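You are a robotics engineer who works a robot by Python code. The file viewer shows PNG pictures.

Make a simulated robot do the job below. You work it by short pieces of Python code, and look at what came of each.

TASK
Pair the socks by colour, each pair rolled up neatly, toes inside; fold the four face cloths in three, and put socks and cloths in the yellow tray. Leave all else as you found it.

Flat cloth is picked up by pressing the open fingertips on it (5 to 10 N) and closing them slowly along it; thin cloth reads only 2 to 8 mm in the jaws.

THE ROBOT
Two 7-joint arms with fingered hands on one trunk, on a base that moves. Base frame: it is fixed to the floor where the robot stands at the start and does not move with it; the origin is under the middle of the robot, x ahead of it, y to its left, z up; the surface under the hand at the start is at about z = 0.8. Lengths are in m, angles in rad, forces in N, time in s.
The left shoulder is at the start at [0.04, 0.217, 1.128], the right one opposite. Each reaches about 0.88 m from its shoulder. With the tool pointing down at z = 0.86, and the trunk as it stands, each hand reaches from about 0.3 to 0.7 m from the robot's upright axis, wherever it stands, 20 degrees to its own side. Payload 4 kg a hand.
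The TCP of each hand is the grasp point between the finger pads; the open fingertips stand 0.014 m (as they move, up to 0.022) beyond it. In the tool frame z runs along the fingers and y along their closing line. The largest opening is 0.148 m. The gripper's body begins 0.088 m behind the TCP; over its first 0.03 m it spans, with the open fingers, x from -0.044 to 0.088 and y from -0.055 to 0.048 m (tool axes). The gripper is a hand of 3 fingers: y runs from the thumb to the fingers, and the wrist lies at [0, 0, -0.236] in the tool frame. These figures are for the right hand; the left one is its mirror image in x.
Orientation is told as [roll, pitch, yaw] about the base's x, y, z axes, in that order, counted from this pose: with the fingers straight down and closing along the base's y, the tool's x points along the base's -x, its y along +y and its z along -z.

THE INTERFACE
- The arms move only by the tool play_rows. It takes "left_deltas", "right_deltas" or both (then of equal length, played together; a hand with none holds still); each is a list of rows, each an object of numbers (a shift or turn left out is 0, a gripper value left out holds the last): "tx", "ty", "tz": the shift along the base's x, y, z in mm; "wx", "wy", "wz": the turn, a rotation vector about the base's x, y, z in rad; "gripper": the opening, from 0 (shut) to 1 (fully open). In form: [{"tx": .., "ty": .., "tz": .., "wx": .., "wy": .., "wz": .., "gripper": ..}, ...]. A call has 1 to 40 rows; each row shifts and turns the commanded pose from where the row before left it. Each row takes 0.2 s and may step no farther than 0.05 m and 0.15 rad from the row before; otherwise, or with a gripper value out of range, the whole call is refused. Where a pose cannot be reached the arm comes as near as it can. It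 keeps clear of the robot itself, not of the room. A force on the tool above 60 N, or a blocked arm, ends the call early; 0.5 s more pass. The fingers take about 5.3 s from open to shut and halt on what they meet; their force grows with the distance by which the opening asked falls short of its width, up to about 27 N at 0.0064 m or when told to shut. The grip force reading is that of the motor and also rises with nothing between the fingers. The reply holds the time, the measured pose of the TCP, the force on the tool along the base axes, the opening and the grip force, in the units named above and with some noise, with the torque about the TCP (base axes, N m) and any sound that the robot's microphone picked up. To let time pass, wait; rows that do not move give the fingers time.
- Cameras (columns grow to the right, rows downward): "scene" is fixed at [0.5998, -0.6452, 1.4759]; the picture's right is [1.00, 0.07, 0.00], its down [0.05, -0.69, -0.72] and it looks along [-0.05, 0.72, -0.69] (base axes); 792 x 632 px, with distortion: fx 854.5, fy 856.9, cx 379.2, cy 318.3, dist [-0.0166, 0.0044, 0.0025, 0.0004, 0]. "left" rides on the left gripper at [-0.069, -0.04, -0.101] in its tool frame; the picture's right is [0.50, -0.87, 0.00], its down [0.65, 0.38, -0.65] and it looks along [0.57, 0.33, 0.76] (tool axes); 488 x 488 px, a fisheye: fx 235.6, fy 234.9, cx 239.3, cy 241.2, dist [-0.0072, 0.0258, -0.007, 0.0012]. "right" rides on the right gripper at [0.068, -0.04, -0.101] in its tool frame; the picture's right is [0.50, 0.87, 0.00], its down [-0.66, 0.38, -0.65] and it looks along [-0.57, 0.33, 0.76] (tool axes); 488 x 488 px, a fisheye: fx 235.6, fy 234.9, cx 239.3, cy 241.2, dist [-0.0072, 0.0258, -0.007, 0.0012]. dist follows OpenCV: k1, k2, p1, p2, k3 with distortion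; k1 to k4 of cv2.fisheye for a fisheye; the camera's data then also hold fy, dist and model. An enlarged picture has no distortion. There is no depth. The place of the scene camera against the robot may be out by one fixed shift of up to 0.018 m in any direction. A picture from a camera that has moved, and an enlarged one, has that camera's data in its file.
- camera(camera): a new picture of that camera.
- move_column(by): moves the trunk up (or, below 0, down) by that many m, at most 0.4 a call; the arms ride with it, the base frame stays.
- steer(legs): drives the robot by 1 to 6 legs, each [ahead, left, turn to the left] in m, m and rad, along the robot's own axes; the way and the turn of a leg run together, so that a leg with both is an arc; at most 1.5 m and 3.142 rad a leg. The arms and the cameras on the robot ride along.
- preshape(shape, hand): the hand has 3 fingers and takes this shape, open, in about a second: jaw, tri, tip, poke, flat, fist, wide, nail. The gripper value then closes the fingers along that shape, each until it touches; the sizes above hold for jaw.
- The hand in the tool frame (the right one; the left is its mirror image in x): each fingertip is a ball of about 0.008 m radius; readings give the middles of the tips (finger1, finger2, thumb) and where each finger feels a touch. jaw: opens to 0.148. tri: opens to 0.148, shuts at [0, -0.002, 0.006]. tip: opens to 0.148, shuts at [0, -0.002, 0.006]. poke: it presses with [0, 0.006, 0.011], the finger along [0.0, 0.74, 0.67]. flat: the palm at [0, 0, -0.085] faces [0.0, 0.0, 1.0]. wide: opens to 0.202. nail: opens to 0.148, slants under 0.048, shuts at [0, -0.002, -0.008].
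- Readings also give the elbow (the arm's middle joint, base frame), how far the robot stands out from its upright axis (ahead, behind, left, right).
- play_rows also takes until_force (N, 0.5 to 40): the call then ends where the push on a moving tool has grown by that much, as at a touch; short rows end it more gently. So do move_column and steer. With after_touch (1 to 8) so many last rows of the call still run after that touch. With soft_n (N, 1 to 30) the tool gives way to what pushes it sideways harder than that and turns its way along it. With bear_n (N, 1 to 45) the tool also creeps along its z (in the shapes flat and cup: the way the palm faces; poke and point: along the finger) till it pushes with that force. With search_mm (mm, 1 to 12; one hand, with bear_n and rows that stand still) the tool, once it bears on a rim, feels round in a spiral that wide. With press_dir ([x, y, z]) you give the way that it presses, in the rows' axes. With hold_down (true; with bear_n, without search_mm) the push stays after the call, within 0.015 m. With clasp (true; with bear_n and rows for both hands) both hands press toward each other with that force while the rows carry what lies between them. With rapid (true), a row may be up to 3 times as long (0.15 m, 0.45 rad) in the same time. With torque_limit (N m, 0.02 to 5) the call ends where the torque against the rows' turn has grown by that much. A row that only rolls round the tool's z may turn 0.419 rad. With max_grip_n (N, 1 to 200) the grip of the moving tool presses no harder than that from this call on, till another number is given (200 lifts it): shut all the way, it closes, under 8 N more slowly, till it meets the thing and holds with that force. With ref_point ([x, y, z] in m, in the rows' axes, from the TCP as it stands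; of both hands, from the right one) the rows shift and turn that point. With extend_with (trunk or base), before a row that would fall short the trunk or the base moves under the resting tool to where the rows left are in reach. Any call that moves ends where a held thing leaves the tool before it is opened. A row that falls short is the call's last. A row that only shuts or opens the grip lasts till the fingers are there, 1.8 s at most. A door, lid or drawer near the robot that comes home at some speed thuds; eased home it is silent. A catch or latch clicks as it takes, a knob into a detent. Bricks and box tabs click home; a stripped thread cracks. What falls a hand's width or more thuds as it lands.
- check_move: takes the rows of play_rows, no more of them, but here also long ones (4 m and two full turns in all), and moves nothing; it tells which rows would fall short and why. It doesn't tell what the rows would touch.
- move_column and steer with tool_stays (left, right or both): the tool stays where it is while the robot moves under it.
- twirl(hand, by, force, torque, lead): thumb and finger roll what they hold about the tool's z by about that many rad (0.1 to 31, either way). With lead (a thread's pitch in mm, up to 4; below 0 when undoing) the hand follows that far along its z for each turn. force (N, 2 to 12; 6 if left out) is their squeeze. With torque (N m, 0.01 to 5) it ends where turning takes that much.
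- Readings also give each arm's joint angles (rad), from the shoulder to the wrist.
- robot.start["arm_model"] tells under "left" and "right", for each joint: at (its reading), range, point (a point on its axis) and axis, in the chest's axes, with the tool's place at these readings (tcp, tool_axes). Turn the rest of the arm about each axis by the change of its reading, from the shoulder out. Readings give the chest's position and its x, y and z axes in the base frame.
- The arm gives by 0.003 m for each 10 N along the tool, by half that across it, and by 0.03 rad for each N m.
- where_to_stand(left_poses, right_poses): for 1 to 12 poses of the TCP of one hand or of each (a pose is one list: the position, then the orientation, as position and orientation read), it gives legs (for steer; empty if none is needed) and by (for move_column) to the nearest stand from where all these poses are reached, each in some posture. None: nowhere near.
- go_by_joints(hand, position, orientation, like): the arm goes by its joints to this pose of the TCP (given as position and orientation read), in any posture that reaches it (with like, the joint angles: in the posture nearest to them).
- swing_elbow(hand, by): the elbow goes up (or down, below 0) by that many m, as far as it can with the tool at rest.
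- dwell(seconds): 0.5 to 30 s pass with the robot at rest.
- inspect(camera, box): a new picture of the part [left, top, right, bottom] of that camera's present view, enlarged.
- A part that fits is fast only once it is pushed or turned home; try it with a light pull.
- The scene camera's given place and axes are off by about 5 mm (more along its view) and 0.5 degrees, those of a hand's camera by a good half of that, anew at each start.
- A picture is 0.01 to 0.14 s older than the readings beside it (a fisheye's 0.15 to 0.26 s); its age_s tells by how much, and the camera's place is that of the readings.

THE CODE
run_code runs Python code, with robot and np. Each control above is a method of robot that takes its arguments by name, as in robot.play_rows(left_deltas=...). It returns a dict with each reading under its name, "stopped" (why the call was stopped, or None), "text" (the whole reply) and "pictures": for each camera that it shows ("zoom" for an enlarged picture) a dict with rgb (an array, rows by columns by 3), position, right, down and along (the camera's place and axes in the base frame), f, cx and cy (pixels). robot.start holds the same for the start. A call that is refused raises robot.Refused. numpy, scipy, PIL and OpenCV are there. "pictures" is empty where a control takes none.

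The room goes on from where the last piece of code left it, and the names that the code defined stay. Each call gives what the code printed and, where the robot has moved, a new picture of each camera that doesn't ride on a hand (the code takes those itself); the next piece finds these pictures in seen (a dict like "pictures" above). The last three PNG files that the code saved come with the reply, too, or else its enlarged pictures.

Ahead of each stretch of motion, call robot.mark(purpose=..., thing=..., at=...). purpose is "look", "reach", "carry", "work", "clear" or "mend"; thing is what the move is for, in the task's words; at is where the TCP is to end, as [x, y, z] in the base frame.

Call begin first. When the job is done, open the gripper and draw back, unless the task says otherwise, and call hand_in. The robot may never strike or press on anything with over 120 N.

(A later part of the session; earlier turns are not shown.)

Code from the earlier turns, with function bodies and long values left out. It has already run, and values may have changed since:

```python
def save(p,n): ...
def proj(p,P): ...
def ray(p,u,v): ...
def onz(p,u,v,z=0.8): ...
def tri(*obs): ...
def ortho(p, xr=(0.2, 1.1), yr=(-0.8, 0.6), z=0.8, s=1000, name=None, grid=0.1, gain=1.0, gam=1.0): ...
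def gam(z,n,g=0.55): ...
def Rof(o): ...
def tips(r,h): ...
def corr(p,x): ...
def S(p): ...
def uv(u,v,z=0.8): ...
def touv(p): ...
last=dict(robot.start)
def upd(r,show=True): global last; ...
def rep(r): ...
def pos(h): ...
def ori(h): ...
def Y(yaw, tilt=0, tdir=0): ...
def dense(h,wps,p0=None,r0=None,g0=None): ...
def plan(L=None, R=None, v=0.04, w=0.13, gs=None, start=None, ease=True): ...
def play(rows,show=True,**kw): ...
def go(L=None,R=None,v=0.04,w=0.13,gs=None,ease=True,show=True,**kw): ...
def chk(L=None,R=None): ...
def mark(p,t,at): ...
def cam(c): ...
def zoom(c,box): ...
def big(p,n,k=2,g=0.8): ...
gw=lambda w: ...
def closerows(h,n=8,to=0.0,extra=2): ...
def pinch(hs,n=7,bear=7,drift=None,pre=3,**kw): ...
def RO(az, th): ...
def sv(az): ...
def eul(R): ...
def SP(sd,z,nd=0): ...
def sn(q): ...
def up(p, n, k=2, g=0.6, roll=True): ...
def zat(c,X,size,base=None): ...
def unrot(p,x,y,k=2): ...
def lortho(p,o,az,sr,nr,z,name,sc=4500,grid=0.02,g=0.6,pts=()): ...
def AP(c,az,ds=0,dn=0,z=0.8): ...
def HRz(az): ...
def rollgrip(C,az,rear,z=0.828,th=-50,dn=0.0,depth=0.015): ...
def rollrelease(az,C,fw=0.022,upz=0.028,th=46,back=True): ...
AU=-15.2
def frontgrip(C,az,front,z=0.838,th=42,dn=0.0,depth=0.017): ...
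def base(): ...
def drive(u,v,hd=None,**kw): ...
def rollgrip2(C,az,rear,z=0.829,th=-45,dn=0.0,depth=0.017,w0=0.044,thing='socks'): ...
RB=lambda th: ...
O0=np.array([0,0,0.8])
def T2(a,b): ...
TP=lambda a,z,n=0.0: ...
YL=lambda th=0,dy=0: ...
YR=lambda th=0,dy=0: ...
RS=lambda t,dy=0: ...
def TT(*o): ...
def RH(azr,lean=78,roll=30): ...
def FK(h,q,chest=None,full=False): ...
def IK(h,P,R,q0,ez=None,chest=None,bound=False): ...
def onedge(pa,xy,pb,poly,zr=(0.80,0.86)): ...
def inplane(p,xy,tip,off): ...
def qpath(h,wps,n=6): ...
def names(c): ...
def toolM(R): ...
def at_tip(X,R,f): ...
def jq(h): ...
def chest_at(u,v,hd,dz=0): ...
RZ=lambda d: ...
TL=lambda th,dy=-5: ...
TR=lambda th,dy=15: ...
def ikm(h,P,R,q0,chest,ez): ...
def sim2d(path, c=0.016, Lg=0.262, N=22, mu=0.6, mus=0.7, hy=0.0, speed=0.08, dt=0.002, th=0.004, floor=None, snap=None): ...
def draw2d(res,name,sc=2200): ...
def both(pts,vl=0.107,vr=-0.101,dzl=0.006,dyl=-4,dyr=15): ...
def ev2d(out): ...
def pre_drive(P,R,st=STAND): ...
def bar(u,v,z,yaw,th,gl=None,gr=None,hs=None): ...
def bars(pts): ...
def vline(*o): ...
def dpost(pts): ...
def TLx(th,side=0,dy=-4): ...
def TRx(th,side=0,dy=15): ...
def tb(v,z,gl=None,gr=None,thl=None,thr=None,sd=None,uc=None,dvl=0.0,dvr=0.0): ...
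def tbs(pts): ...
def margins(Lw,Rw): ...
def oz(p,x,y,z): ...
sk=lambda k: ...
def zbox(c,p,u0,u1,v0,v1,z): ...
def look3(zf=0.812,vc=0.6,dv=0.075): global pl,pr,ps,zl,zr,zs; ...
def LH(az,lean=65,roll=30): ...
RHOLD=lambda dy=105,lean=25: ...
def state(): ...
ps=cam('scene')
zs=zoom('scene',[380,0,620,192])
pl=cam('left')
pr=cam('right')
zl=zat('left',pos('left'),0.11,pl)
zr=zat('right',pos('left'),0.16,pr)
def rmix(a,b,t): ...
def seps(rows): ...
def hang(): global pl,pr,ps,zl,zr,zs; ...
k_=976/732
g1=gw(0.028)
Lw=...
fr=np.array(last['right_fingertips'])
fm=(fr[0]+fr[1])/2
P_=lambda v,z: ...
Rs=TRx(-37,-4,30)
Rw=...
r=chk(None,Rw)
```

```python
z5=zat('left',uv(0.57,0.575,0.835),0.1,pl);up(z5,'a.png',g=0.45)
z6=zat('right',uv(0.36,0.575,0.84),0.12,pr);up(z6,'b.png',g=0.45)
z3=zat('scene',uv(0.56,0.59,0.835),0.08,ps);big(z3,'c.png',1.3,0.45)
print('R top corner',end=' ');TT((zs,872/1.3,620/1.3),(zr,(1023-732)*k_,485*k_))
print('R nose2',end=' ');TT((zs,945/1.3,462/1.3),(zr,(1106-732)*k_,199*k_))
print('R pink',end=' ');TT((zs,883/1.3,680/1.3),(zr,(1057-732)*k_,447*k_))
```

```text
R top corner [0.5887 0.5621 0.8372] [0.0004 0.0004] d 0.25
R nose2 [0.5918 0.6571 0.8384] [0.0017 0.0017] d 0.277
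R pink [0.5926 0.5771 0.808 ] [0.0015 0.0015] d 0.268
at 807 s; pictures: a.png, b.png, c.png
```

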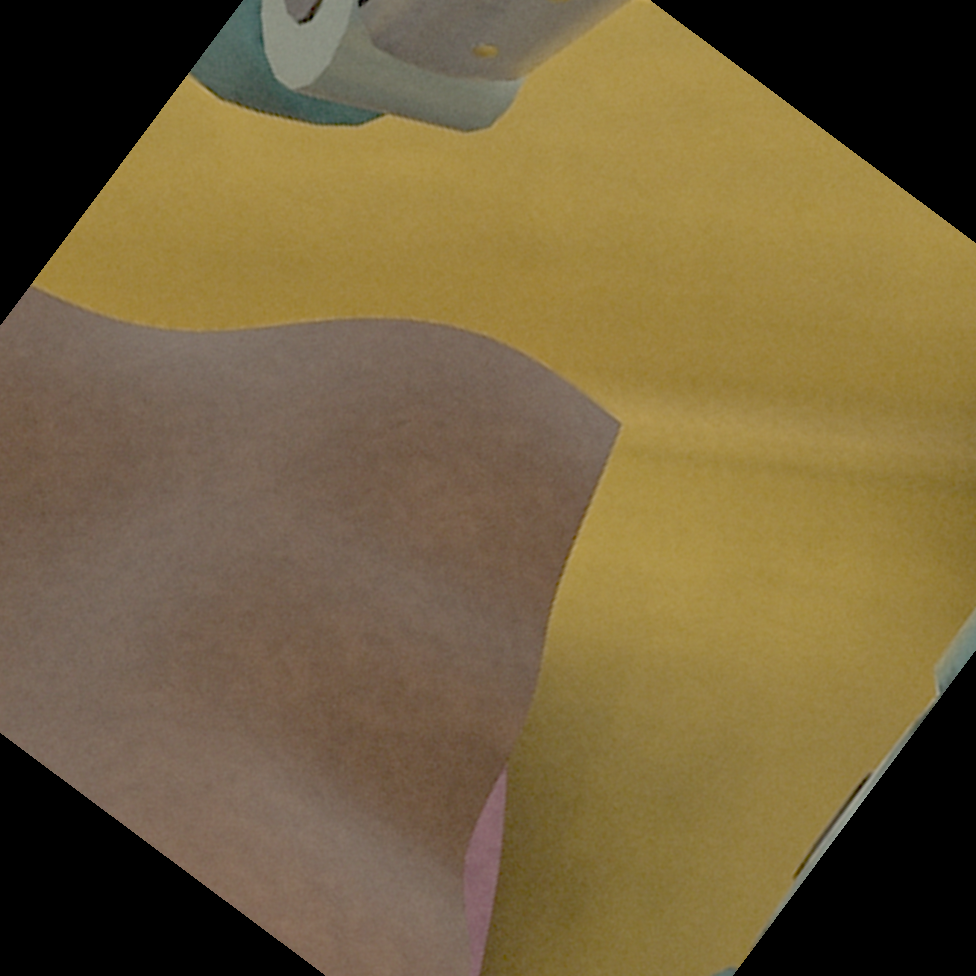

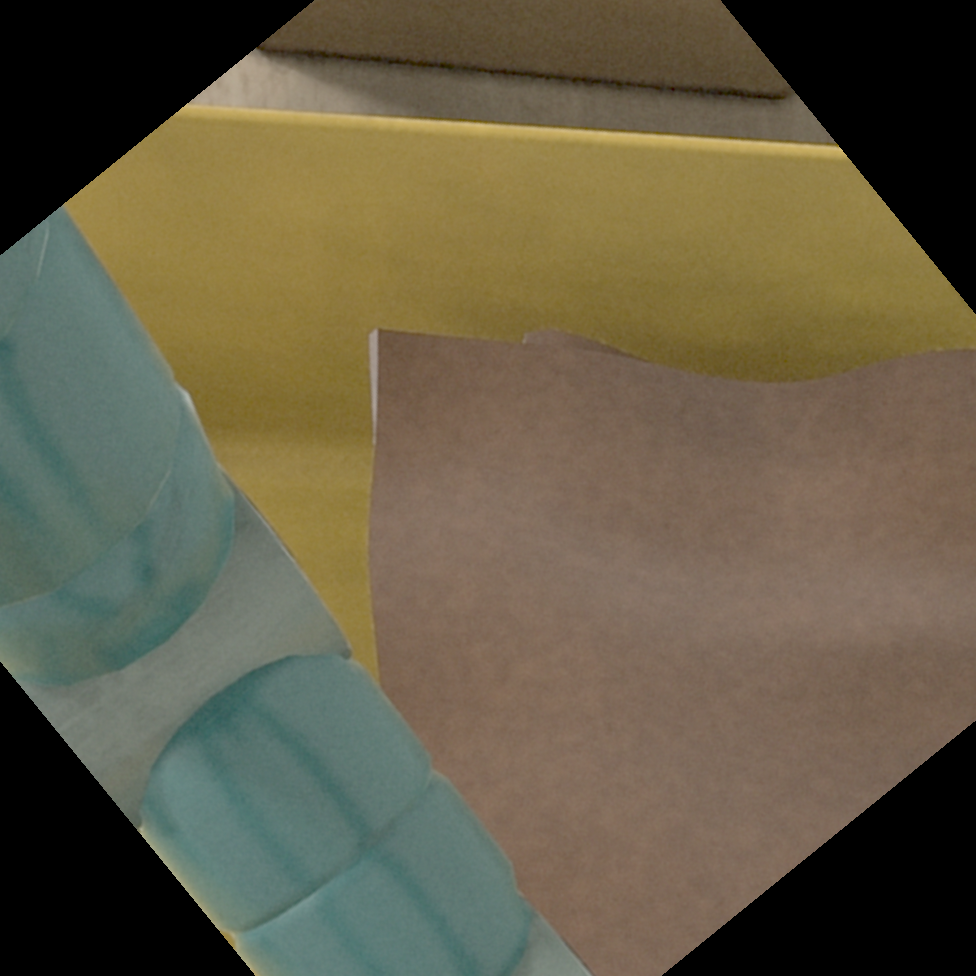

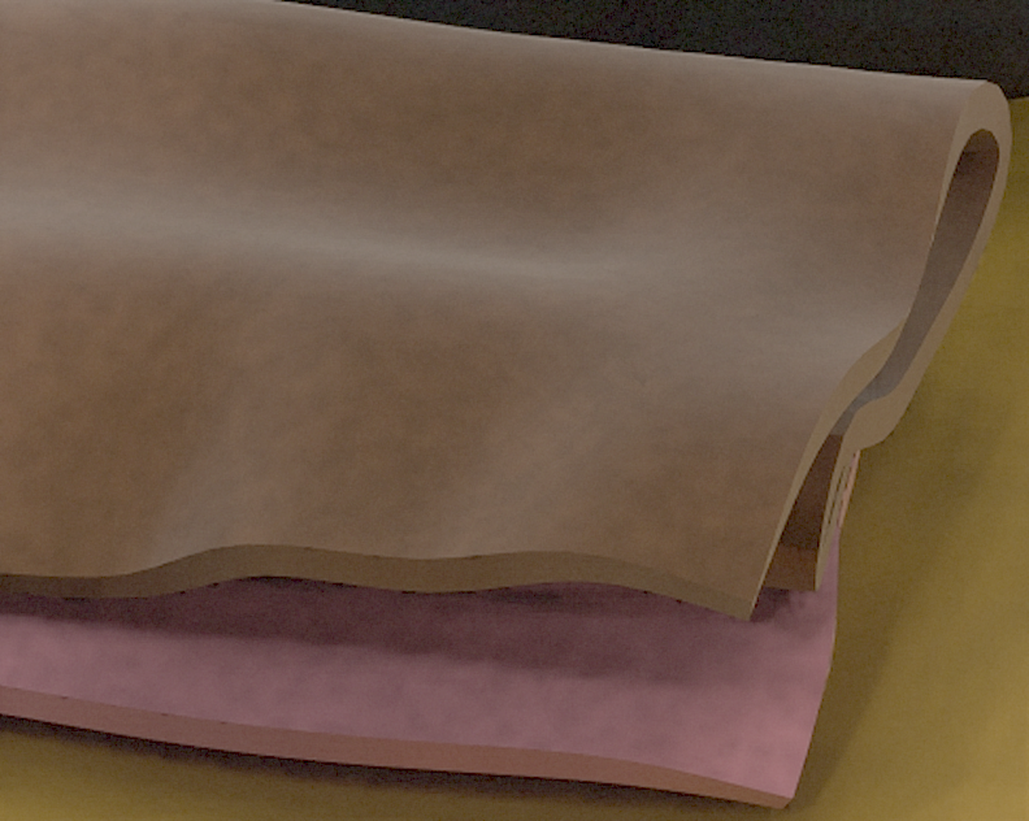

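```python
TT((z6,377,331),(zl,457*k_,510*k_));TT((z5,620,423),(z3,751/1.3,600/1.3))
def curve_pt(pa,xy,pb,poly):
    best=None;P=np.array([unrot(pb,*q) if pb['rgb'].shape[1]<600 else np.array(q)/1.3 for q in poly],float)
    x,y=unrot(pa,*xy) if pa['rgb'].shape[1]<600 else np.array(xy)/1.3
    for z in np.arange(0.80,0.88,0.0005):
        X=np.r_[onz(pa,x,y,z)[:2],z];q=proj(pb,X[None])[0]
        d=min(np.linalg.norm(q-(a+np.clip((q-a)@(b-a)/((b-a)@(b-a)),0,1)*(b-a))) for a,b in zip(P[:-1],P[1:]))
        if best is None or d<best[0]: best=(d,X)
    print(touv(best[1]).round(4),round(best[0],1))
for xy in[(640,565),(540,552),(420,560),(260,546)]: curve_pt(z3,xy,z5,[(620,423),(580,520),(550,620),(535,700),(505,770),(467,850)])
print('edge1',oz(zr,(1082-732)*k_,165*k_,0.822))
```

```text
[0.3364 0.561  0.8574] [0.0005 0.0005] d 0.083
[0.5876 0.5636 0.8363] [0.0003 0.0003] d 0.249
[0.5766 0.5648 0.837 ] 0.7
[0.5669 0.5657 0.836 ] 0.6
[0.5556 0.5666 0.8325] 0.2
[0.5403 0.5668 0.831 ] 0.3
edge1 [0.582 0.677 0.822]
at 807 s; pictures: none, as the robot has not moved
```

```python
RLs,RRs=TLx(-38,0,-30),TRx(-38,-4,30);g2=gw(0.046)
Lw=[(uv(0.36,0.54,0.895),rmix(ori('left'),RLs,0.7),gw(0.043)),(uv(0.36,0.553,0.857),RLs,g2),(uv(0.36,0.574,0.851),RLs,g2)]
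Rw=[(uv(0.562,0.562,0.89),rmix(ori('right'),RRs,0.7),gw(0.04)),(uv(0.566,0.556,0.846),RRs,g2),(uv(0.566,0.578,0.839),RRs,g2)]
margins(Lw,Rw);r=chk(Lw,Rw);assert 'every row' in r['text']
mark('mend','brown face cloth',Lw[-1][0])
go(L=Lw,R=Rw,v=[0.02,0.014,0.008],w=0.1,gs=0.035)
pl=cam('left');pr=cam('right')
zl=zat('left',pos('left'),0.12,pl);up(zl,'a.png',g=0.45);zr=zat('right',pos('right'),0.12,pr);up(zr,'b.png',g=0.45)
print([touv(t).round(3) for t in tips(last,'left')],[touv(t).round(3) for t in tips(last,'right')])
```

```text
l j2:0.21 d0.12 | j2:0.17 d0.13 | j2:0.18 d0.13
   r j3:0.39 | j3:0.39 | j3:0.39
every row is in reach
left fingertips at the last pose, as now bent (base frame): [[0.475, 0.459, 0.839], [0.518, 0.447, 0.839], [0.504, 0.483, 0.863]]
right fingertips at the last pose, as now bent (base frame): [[0.716, 0.398, 0.829], [0.678, 0.41, 0.827], [0.703, 0.43, 0.849]]
t=809.6 stop=None
 l p=[0.4977, 0.4592, 0.8515] o=[-0.66, 0.0, 2.88] F=[-0.6, -0.4, -0.6] w=0.0441 gf=0.1
 r p=[0.6976, 0.4096, 0.8391] o=[-0.66, 0.07, 2.87] F=[3.9, -1.9, -0.4] w=0.0438 gf=0.0 | left joints allow a turn about the tool's z of: [4.538, -1.745] ; right joints allow a turn about the tool's z of: [3.665, -2.793] ; stops so far: 1
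[array([0.334, 0.566, 0.838]), array([0.388, 0.565, 0.837]), array([0.36 , 0.602, 0.866])] [array([0.594, 0.57 , 0.826]), array([0.541, 0.57 , 0.824]), array([0.565, 0.606, 0.854])]
at 810 s; pictures: scene, a.png, b.png
```

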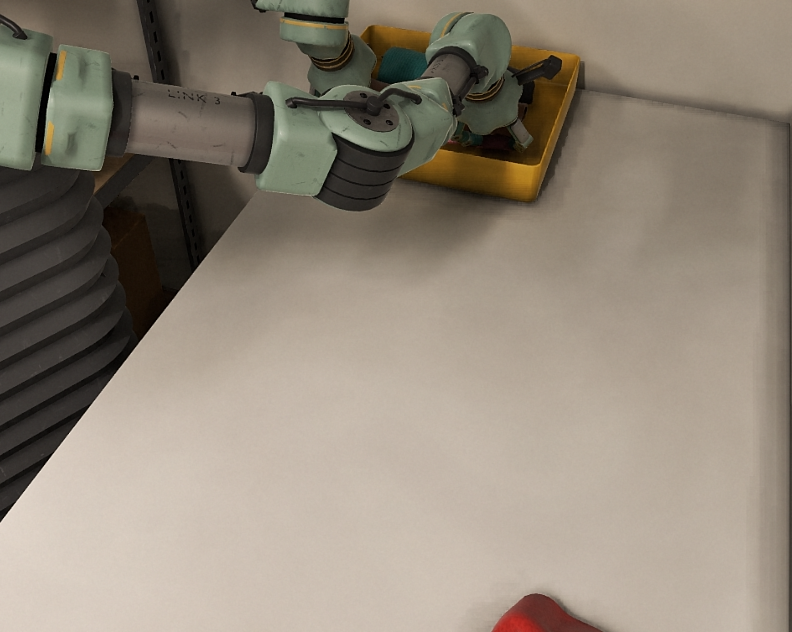

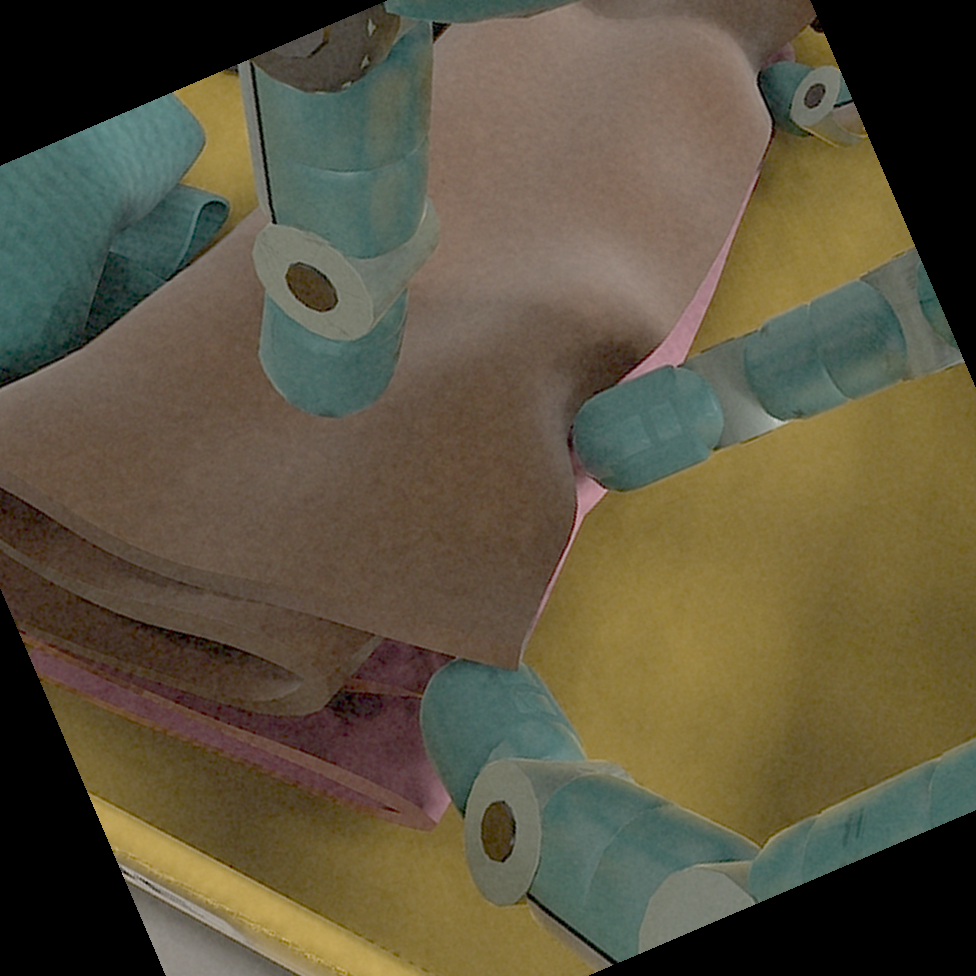

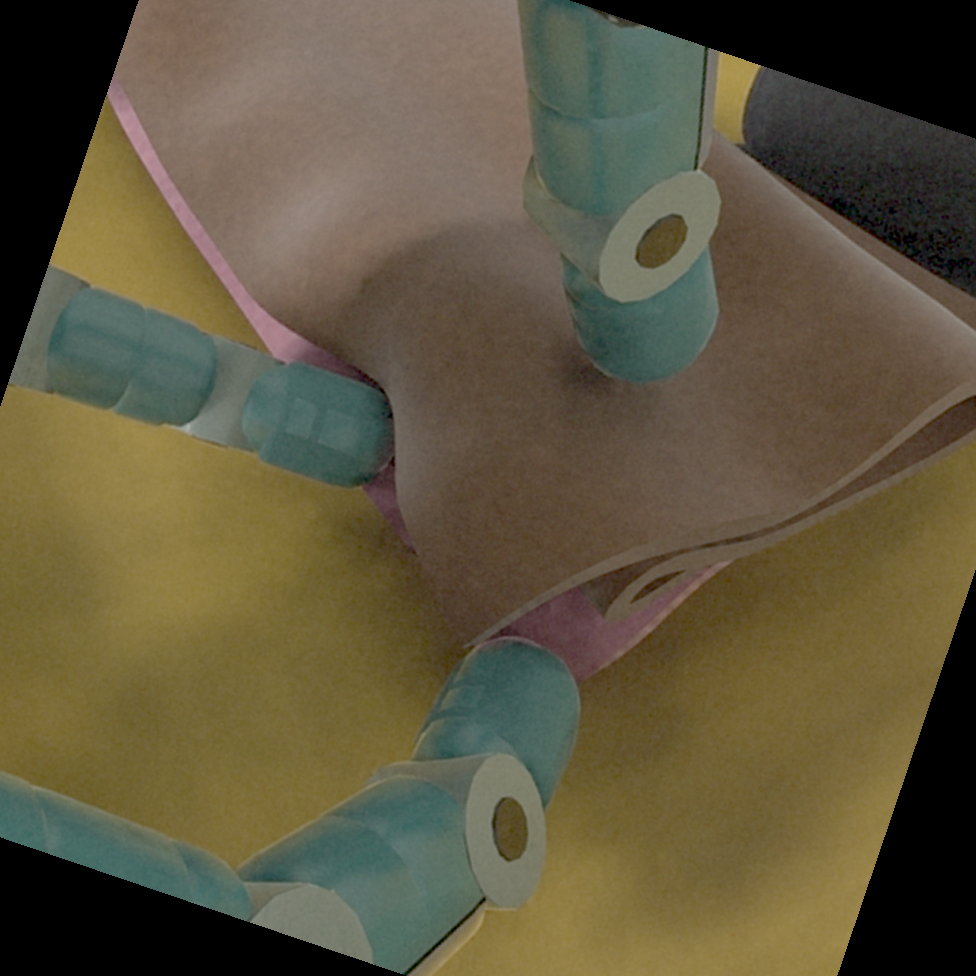

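```python
Lw=[(uv(0.355,0.572,0.851),RLs,gw(0.028)),(uv(0.354,0.574,0.859),RLs,0.0)]
Rw=[(uv(0.571,0.576,0.838),RRs,gw(0.028)),(uv(0.572,0.577,0.847),RRs,0.0)]
rows=plan(Lw,Rw,0.01,0.1,gs=0.036,ease=False)
for k in rows: rows[k]+=[{}]*2
mark('mend','brown face cloth',Lw[-1][0])
play(rows)
pl=cam('left');pr=cam('right')
zl=zat('left',pos('left'),0.12,pl);up(zl,'a.png',g=0.45);zr=zat('right',pos('right'),0.12,pr);up(zr,'b.png',g=0.45)
```

```text
t=812.8 stop=None
 l p=[0.4921, 0.4611, 0.8587] o=[-0.67, 0.0, 2.88] F=[0.2, -0.1, -1.0] w=0.0169 gf=27.1
 r p=[0.7026, 0.4067, 0.8469] o=[-0.66, 0.07, 2.88] F=[3.5, -1.0, -1.4] w=0.0162 gf=26.9 | left joints allow a turn about the tool's z of: [4.712, -1.745] ; right joints allow a turn about the tool's z of: [3.665, -2.793] ; stops so far: 1
at 813 s; pictures: scene, a.png, b.png
```

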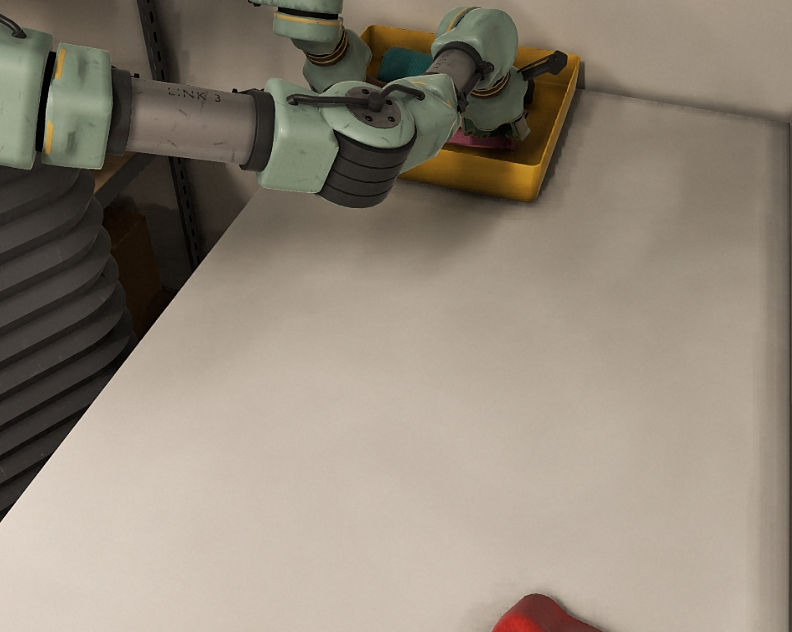

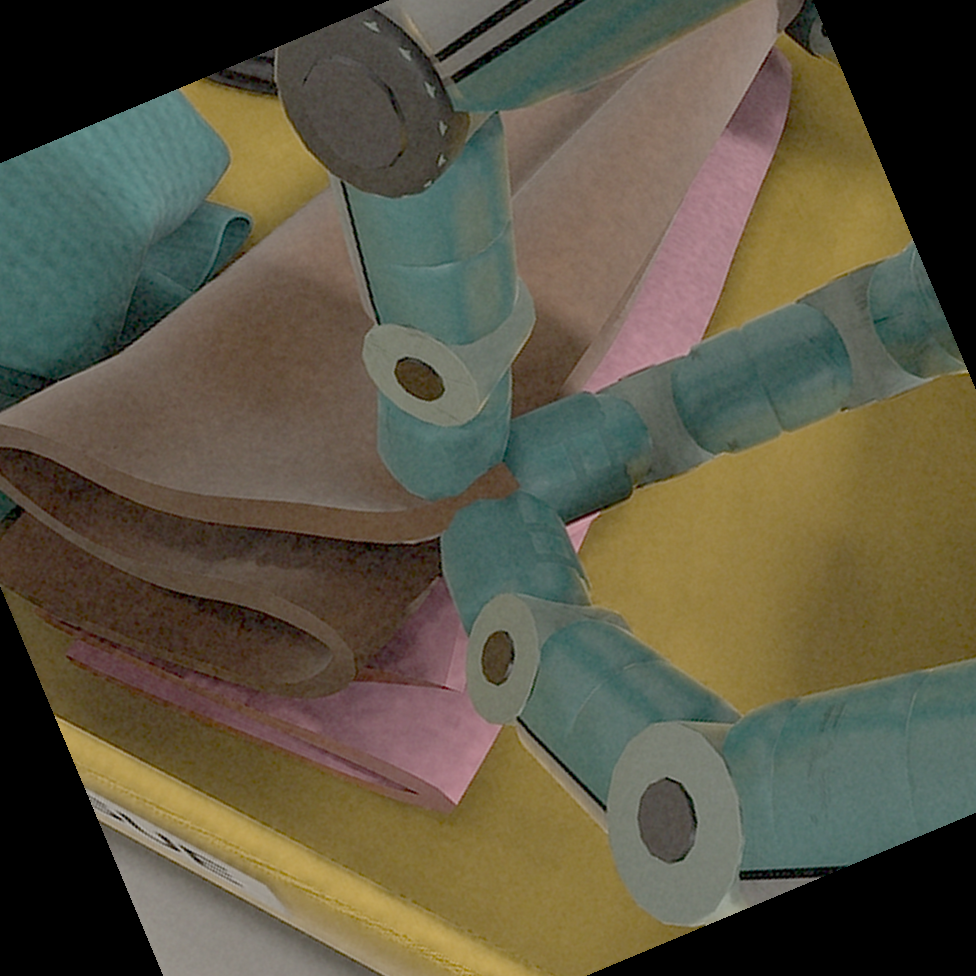

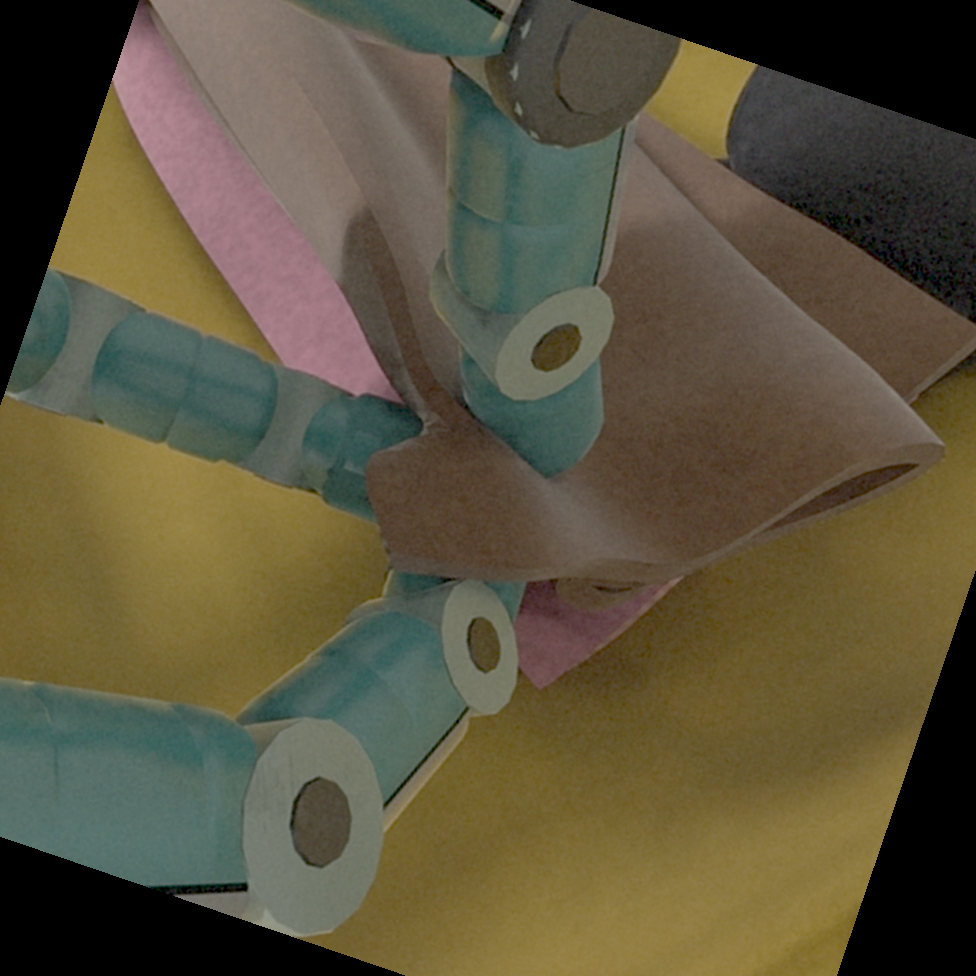

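```python
def LW(pts,u=0.352,dy=-30,g=None): return [(uv(u,v,z),TLx(th,0,dy),g) for v,z,th in pts]
def RW(pts,u=0.572,dy=30,g=None): return [(uv(u,v,z),TRx(th,sd,dy),g) for v,z,th,sd in pts]
Lw=LW([(0.595,0.895,-36),(0.635,0.925,-34),(0.668,0.927,-34),(0.668,0.918,-34),(0.655,0.912,-35),(0.625,0.90,-36),(0.599,0.880,-38),(0.588,0.869,-38)])
Rw=RW([(0.598,0.88,-38,-6),(0.638,0.902,-41,-9),(0.674,0.902,-45,-11),(0.674,0.892,-45,-11),(0.662,0.889,-43,-10),(0.638,0.882,-41,-8),(0.618,0.868,-39,-6),(0.611,0.859,-38,-5)])
margins(Lw,Rw);r=chk(Lw,Rw);assert 'every row' in r['text']
rows=plan(Lw,Rw,[0.016,0.016,0.013,0.008,0.009,0.012,0.012,0.009],0.08);print(seps(rows).max())
mark('mend','brown face cloth',Lw[-1][0])
play(rows)
look3(0.84,0.625)
```

```text
l j2:0.24 d0.11 | j2:0.25 d0.11 | j2:0.21 d0.12 | j2:0.21 d0.12 | j2:0.23 d0.12 | j2:0.24 d0.11 | j2:0.23 d0.12 | j2:0.22 d0.12
   r j3:0.39 | j3:0.39 | j3:0.39 | j4:0.38 | j3:0.39 | j3:0.39 | j3:0.39 | j3:0.39
every row is in reach
left fingertips at the last pose, as now bent (base frame): [[0.488, 0.474, 0.866], [0.498, 0.473, 0.868], [0.497, 0.484, 0.874]]
right fingertips at the last pose, as now bent (base frame): [[0.718, 0.435, 0.855], [0.707, 0.437, 0.855], [0.715, 0.45, 0.864]]
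0.22162126161406914
t=817.5 stop=None
 l p=[0.4943, 0.4749, 0.8691] o=[-0.66, -0.0, 2.88] F=[0.8, -0.2, -0.4] w=0.0168 gf=26.5
 r p=[0.7125, 0.44, 0.8595] o=[-0.67, 0.08, 2.88] F=[1.6, -1.0, -0.7] w=0.0162 gf=26.7 | left joints allow a turn about the tool's z of: [4.538, -1.745] ; right joints allow a turn about the tool's z of: [3.84, -2.618] ; stops so far: 1
L [0.352 0.588 0.869] R [0.572 0.611 0.86 ] post 0.127 [ 1.65 -0.23 -2.21  1.05 -2.27  1.44  1.54] [ 1.23  0.43 -1.19  0.84 -2.2   1.   -0.45]
at 818 s; pictures: scene, a.png, b.png, c.png
```

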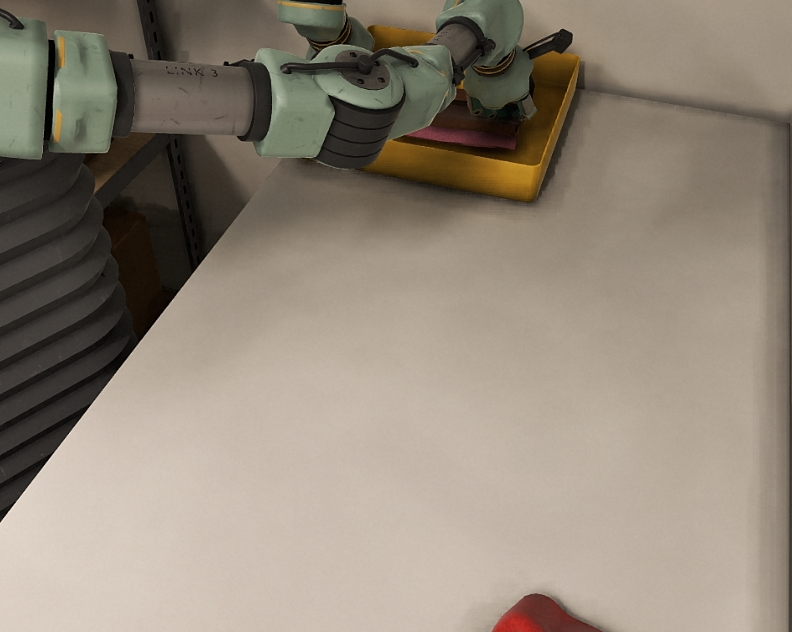

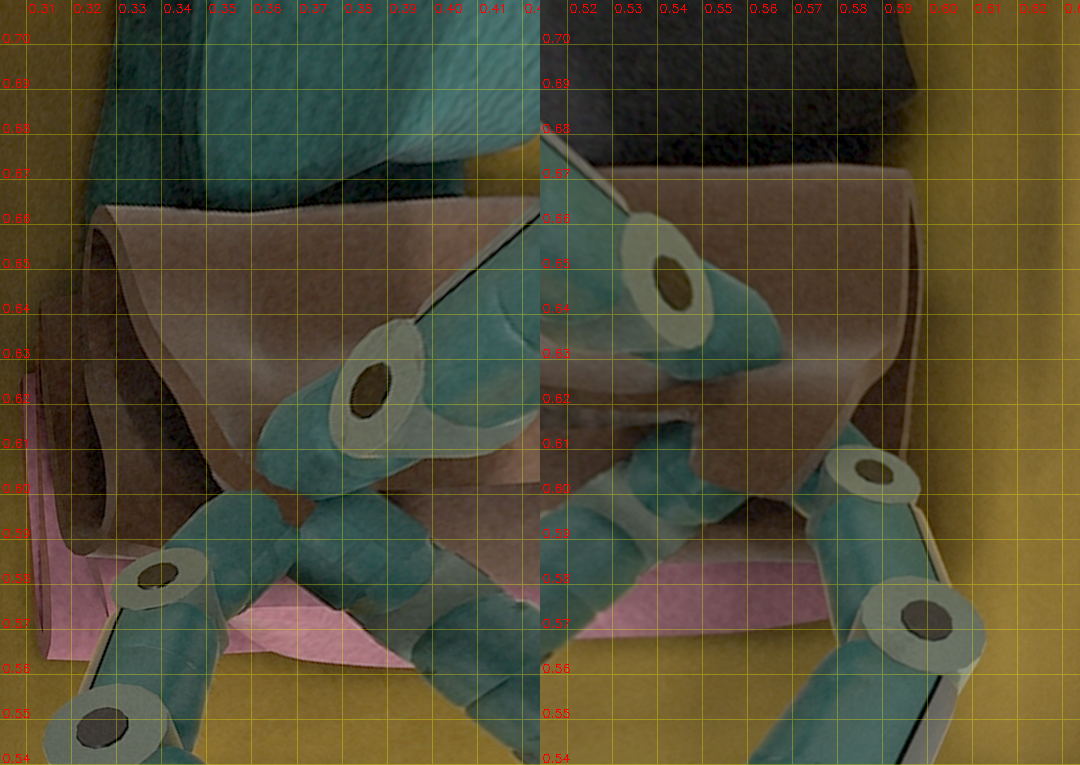

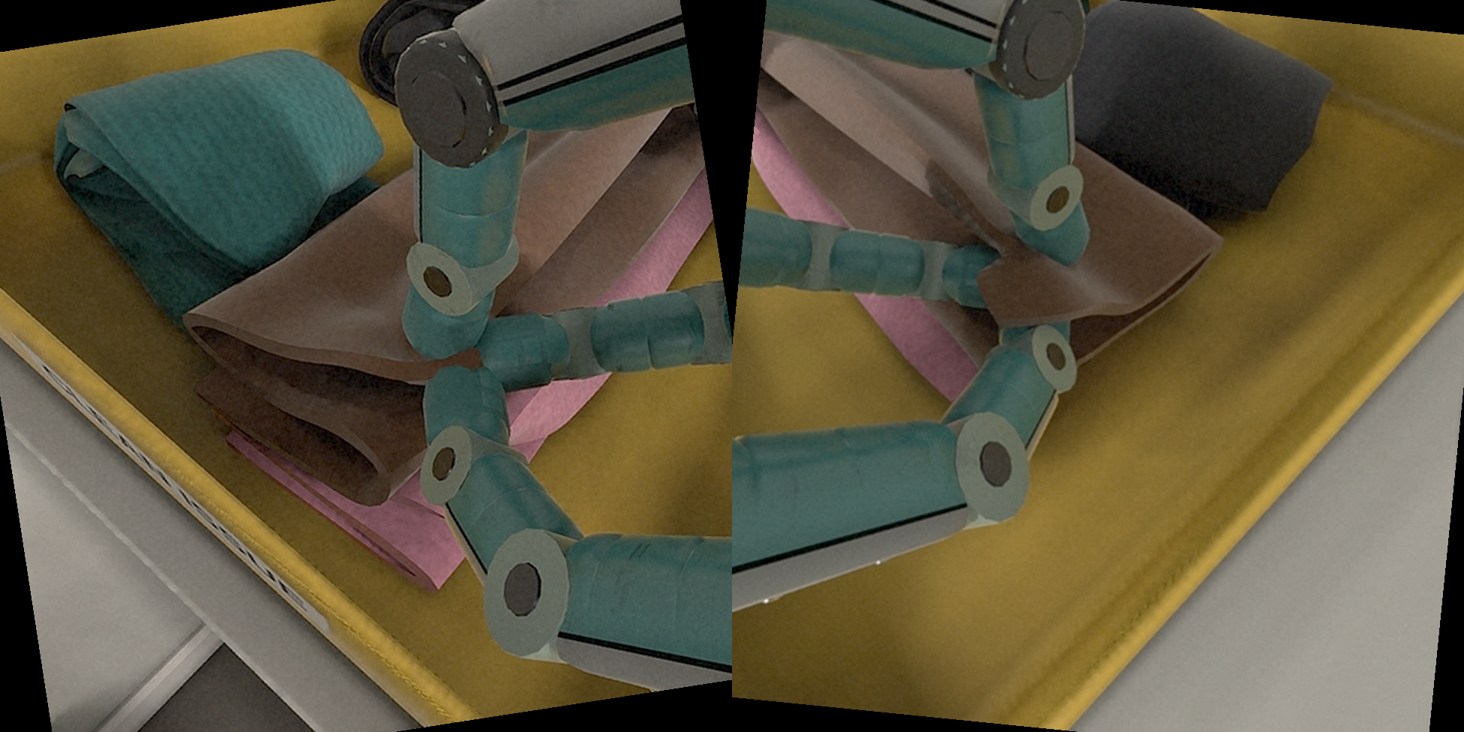

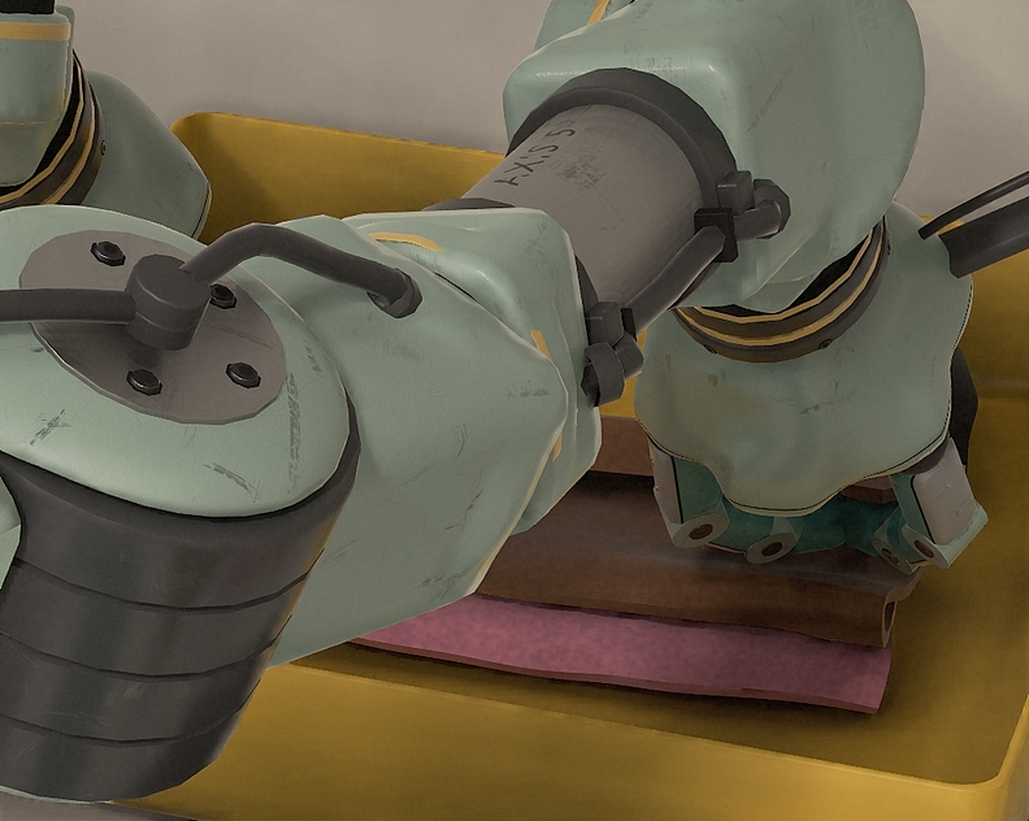

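```python
g1=gw(0.028)
Lw=LW([(0.586,0.868,-38)],u=0.343)+LW([(0.582,0.868,-37),(0.562,0.874,-33)],u=0.343,g=g1)+LW([(0.535,0.935,-24)],u=0.356,dy=-25,g=gw(0.036))
Rw=RW([(0.607,0.858,-38,-5)],u=0.575)+RW([(0.600,0.859,-37,-5),(0.570,0.864,-32,-5)],u=0.575,g=g1)+RW([(0.535,0.935,-24,-6)],u=0.572,dy=22,g=gw(0.03))
r=chk(Lw,Rw);assert 'every row' in r['text']
mark('clear','brown face cloth',Lw[-1][0])
go(L=Lw,R=Rw,v=[0.007,0.008,0.012,0.025],w=0.08,gs=0.035)
look3(0.84,0.62)
```

```text
every row is in reach
left fingertips at the last pose, as now bent (base frame): [[0.477, 0.421, 0.933], [0.487, 0.421, 0.935], [0.485, 0.433, 0.938]]
right fingertips at the last pose, as now bent (base frame): [[0.697, 0.36, 0.931], [0.686, 0.363, 0.931], [0.696, 0.376, 0.937]]
t=821.1 stop=None
 l p=[0.4835, 0.4228, 0.9351] o=[-0.42, 0.03, 2.95] F=[-1.1, -0.5, 0.1] w=0.0350 gf=0.0
 r p=[0.6925, 0.3655, 0.9345] o=[-0.43, 0.05, 2.75] F=[3.2, -0.9, -0.5] w=0.0279 gf=0.0 | left joints allow a turn about the tool's z of: [4.363, -1.92] ; right joints allow a turn about the tool's z of: [3.491, -2.793] ; stops so far: 1
L [0.356 0.535 0.935] R [0.572 0.534 0.934] post 0.118 [ 1.78 -0.17 -2.03  1.12 -2.05  1.55  1.44] [ 1.41  0.59 -1.31  1.16 -2.32  1.48 -0.26]
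at 821 s; pictures: scene, a.png, b.png, c.png
```

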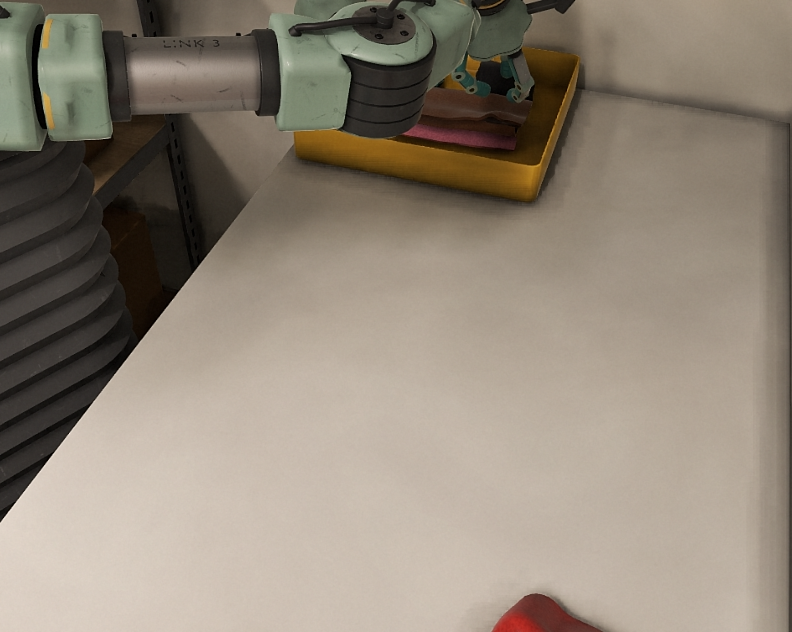

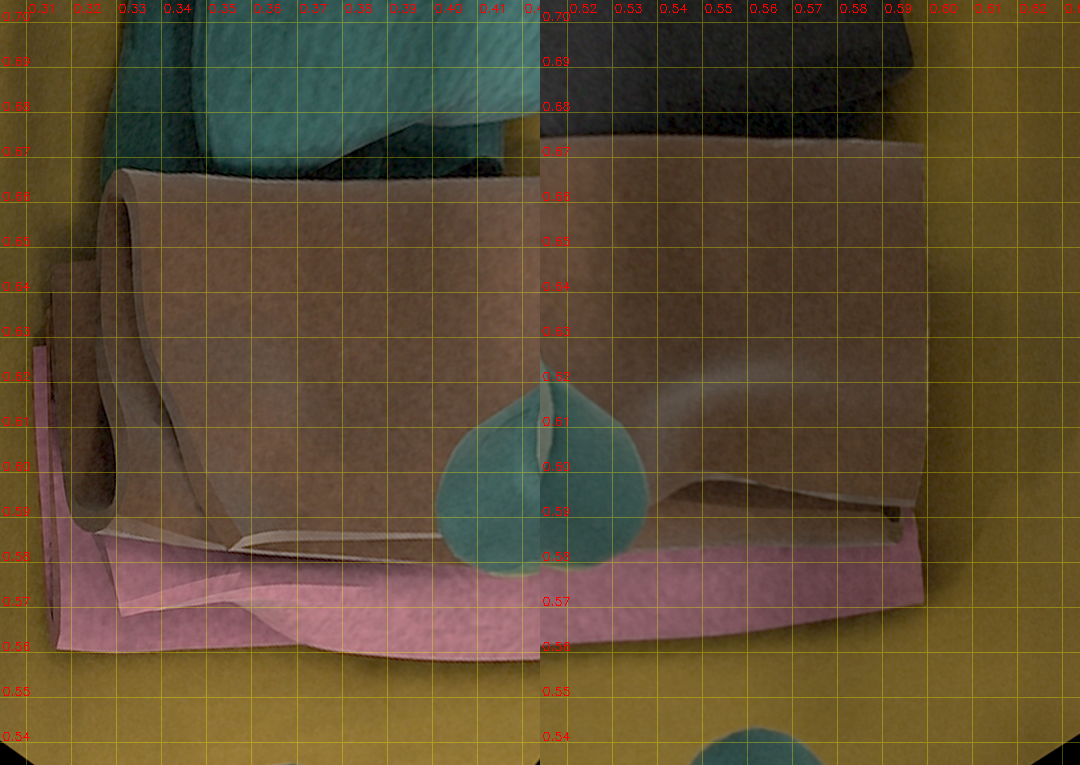

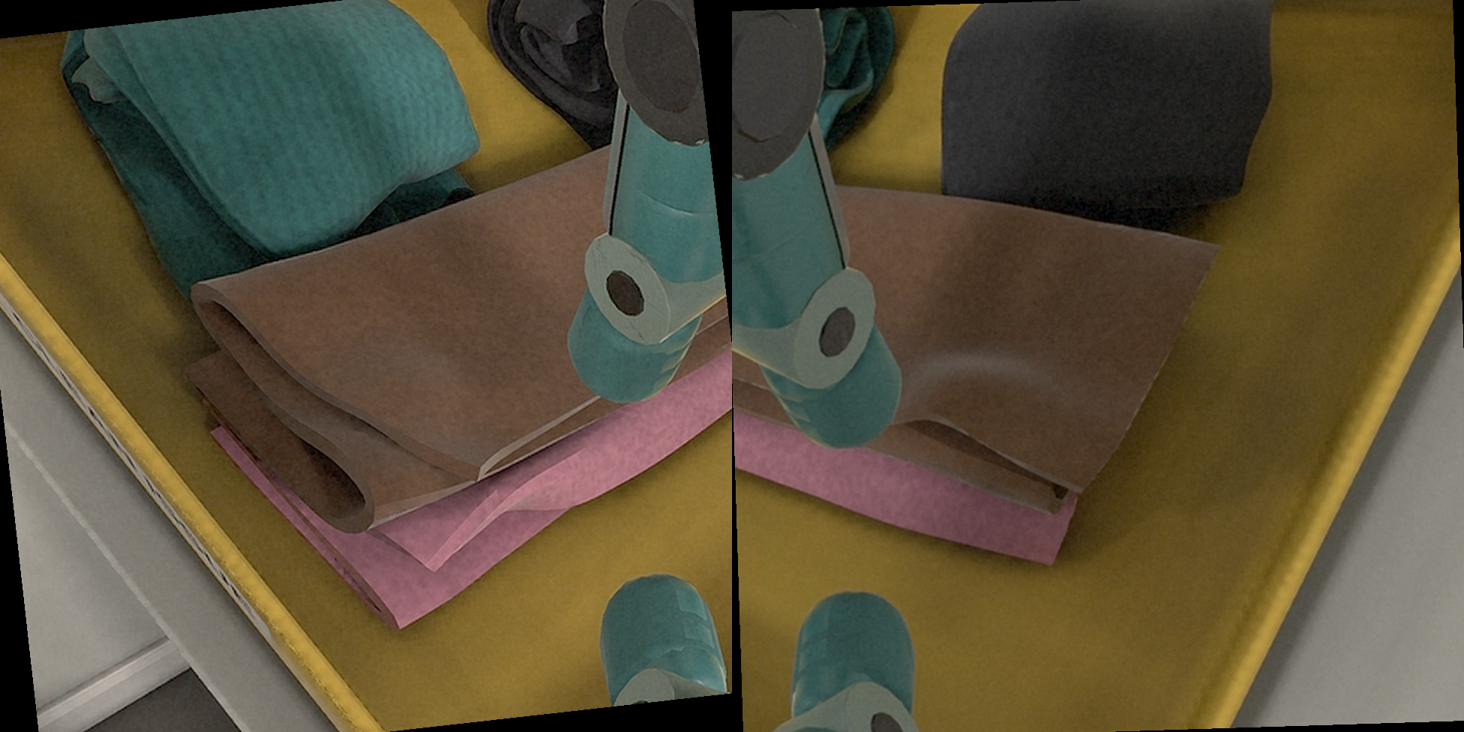

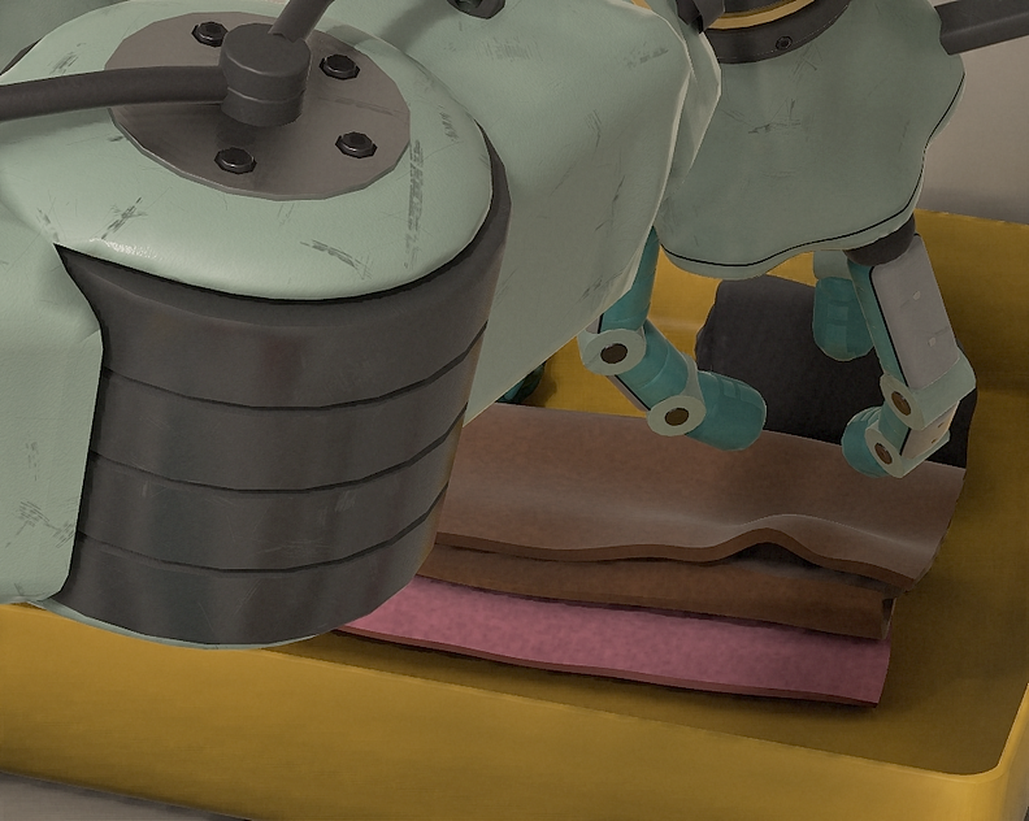

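```python
Rw=[(uv(0.63,0.43,0.985),Y(44.8+100,20,AU-125),None),(uv(0.745,0.12,0.995),Y(44.8+80,8,AU-165),None),(uv(0.765,-0.12,0.985),Y(44.8+62,6,AU+175),None),(uv(0.76,-0.24,0.96),Y(44.8+50,6,AU+160),None)]
margins(None,Rw);r=chk(None,Rw);assert 'every row' in r['text']
mark('reach','red face cloth',Rw[-1][0])
go(R=Rw,v=0.042)
state();pr=cam('right');ps=cam('scene');up(pr,'a.png')
zr=zat('right',uv(0.78,-0.23,0.82),0.3,pr);up(zr,'b.png',g=0.7)
lortho(zr,O0,AU,(0.62,0.92),(-0.40,-0.06),0.81,'c.png',sc=2900,g=0.7);
```

```text
r j3:0.45 | j3:0.39 | j2:0.65 | j2:0.55
every row is in reach
right fingertips at the last pose, as now bent (base frame): [[0.662, -0.452, 0.955], [0.659, -0.413, 0.952], [0.693, -0.429, 0.956]]
t=826.1 stop=None
 l p=[0.4833, 0.4231, 0.9351] o=[-0.42, 0.03, 2.95] F=[-0.3, -0.2, 0.4] w=0.0350 gf=0.0
 r p=[0.67, -0.4312, 0.96] o=[-0.08, 0.06, 1.65] F=[0.7, 0.6, 0.2] w=0.0280 gf=0.2 | right joints allow a turn about the tool's z of: [3.84, -2.443] ; stops so far: 1
L [0.356 0.535 0.935] R [ 0.76 -0.24  0.96] post 0.12 [ 1.77 -0.17 -2.03  1.12 -2.05  1.55  1.43] [ 1.67  1.99 -1.52  1.3  -2.37  1.98 -0.62]
at 826 s; pictures: scene, a.png, b.png, c.png
```

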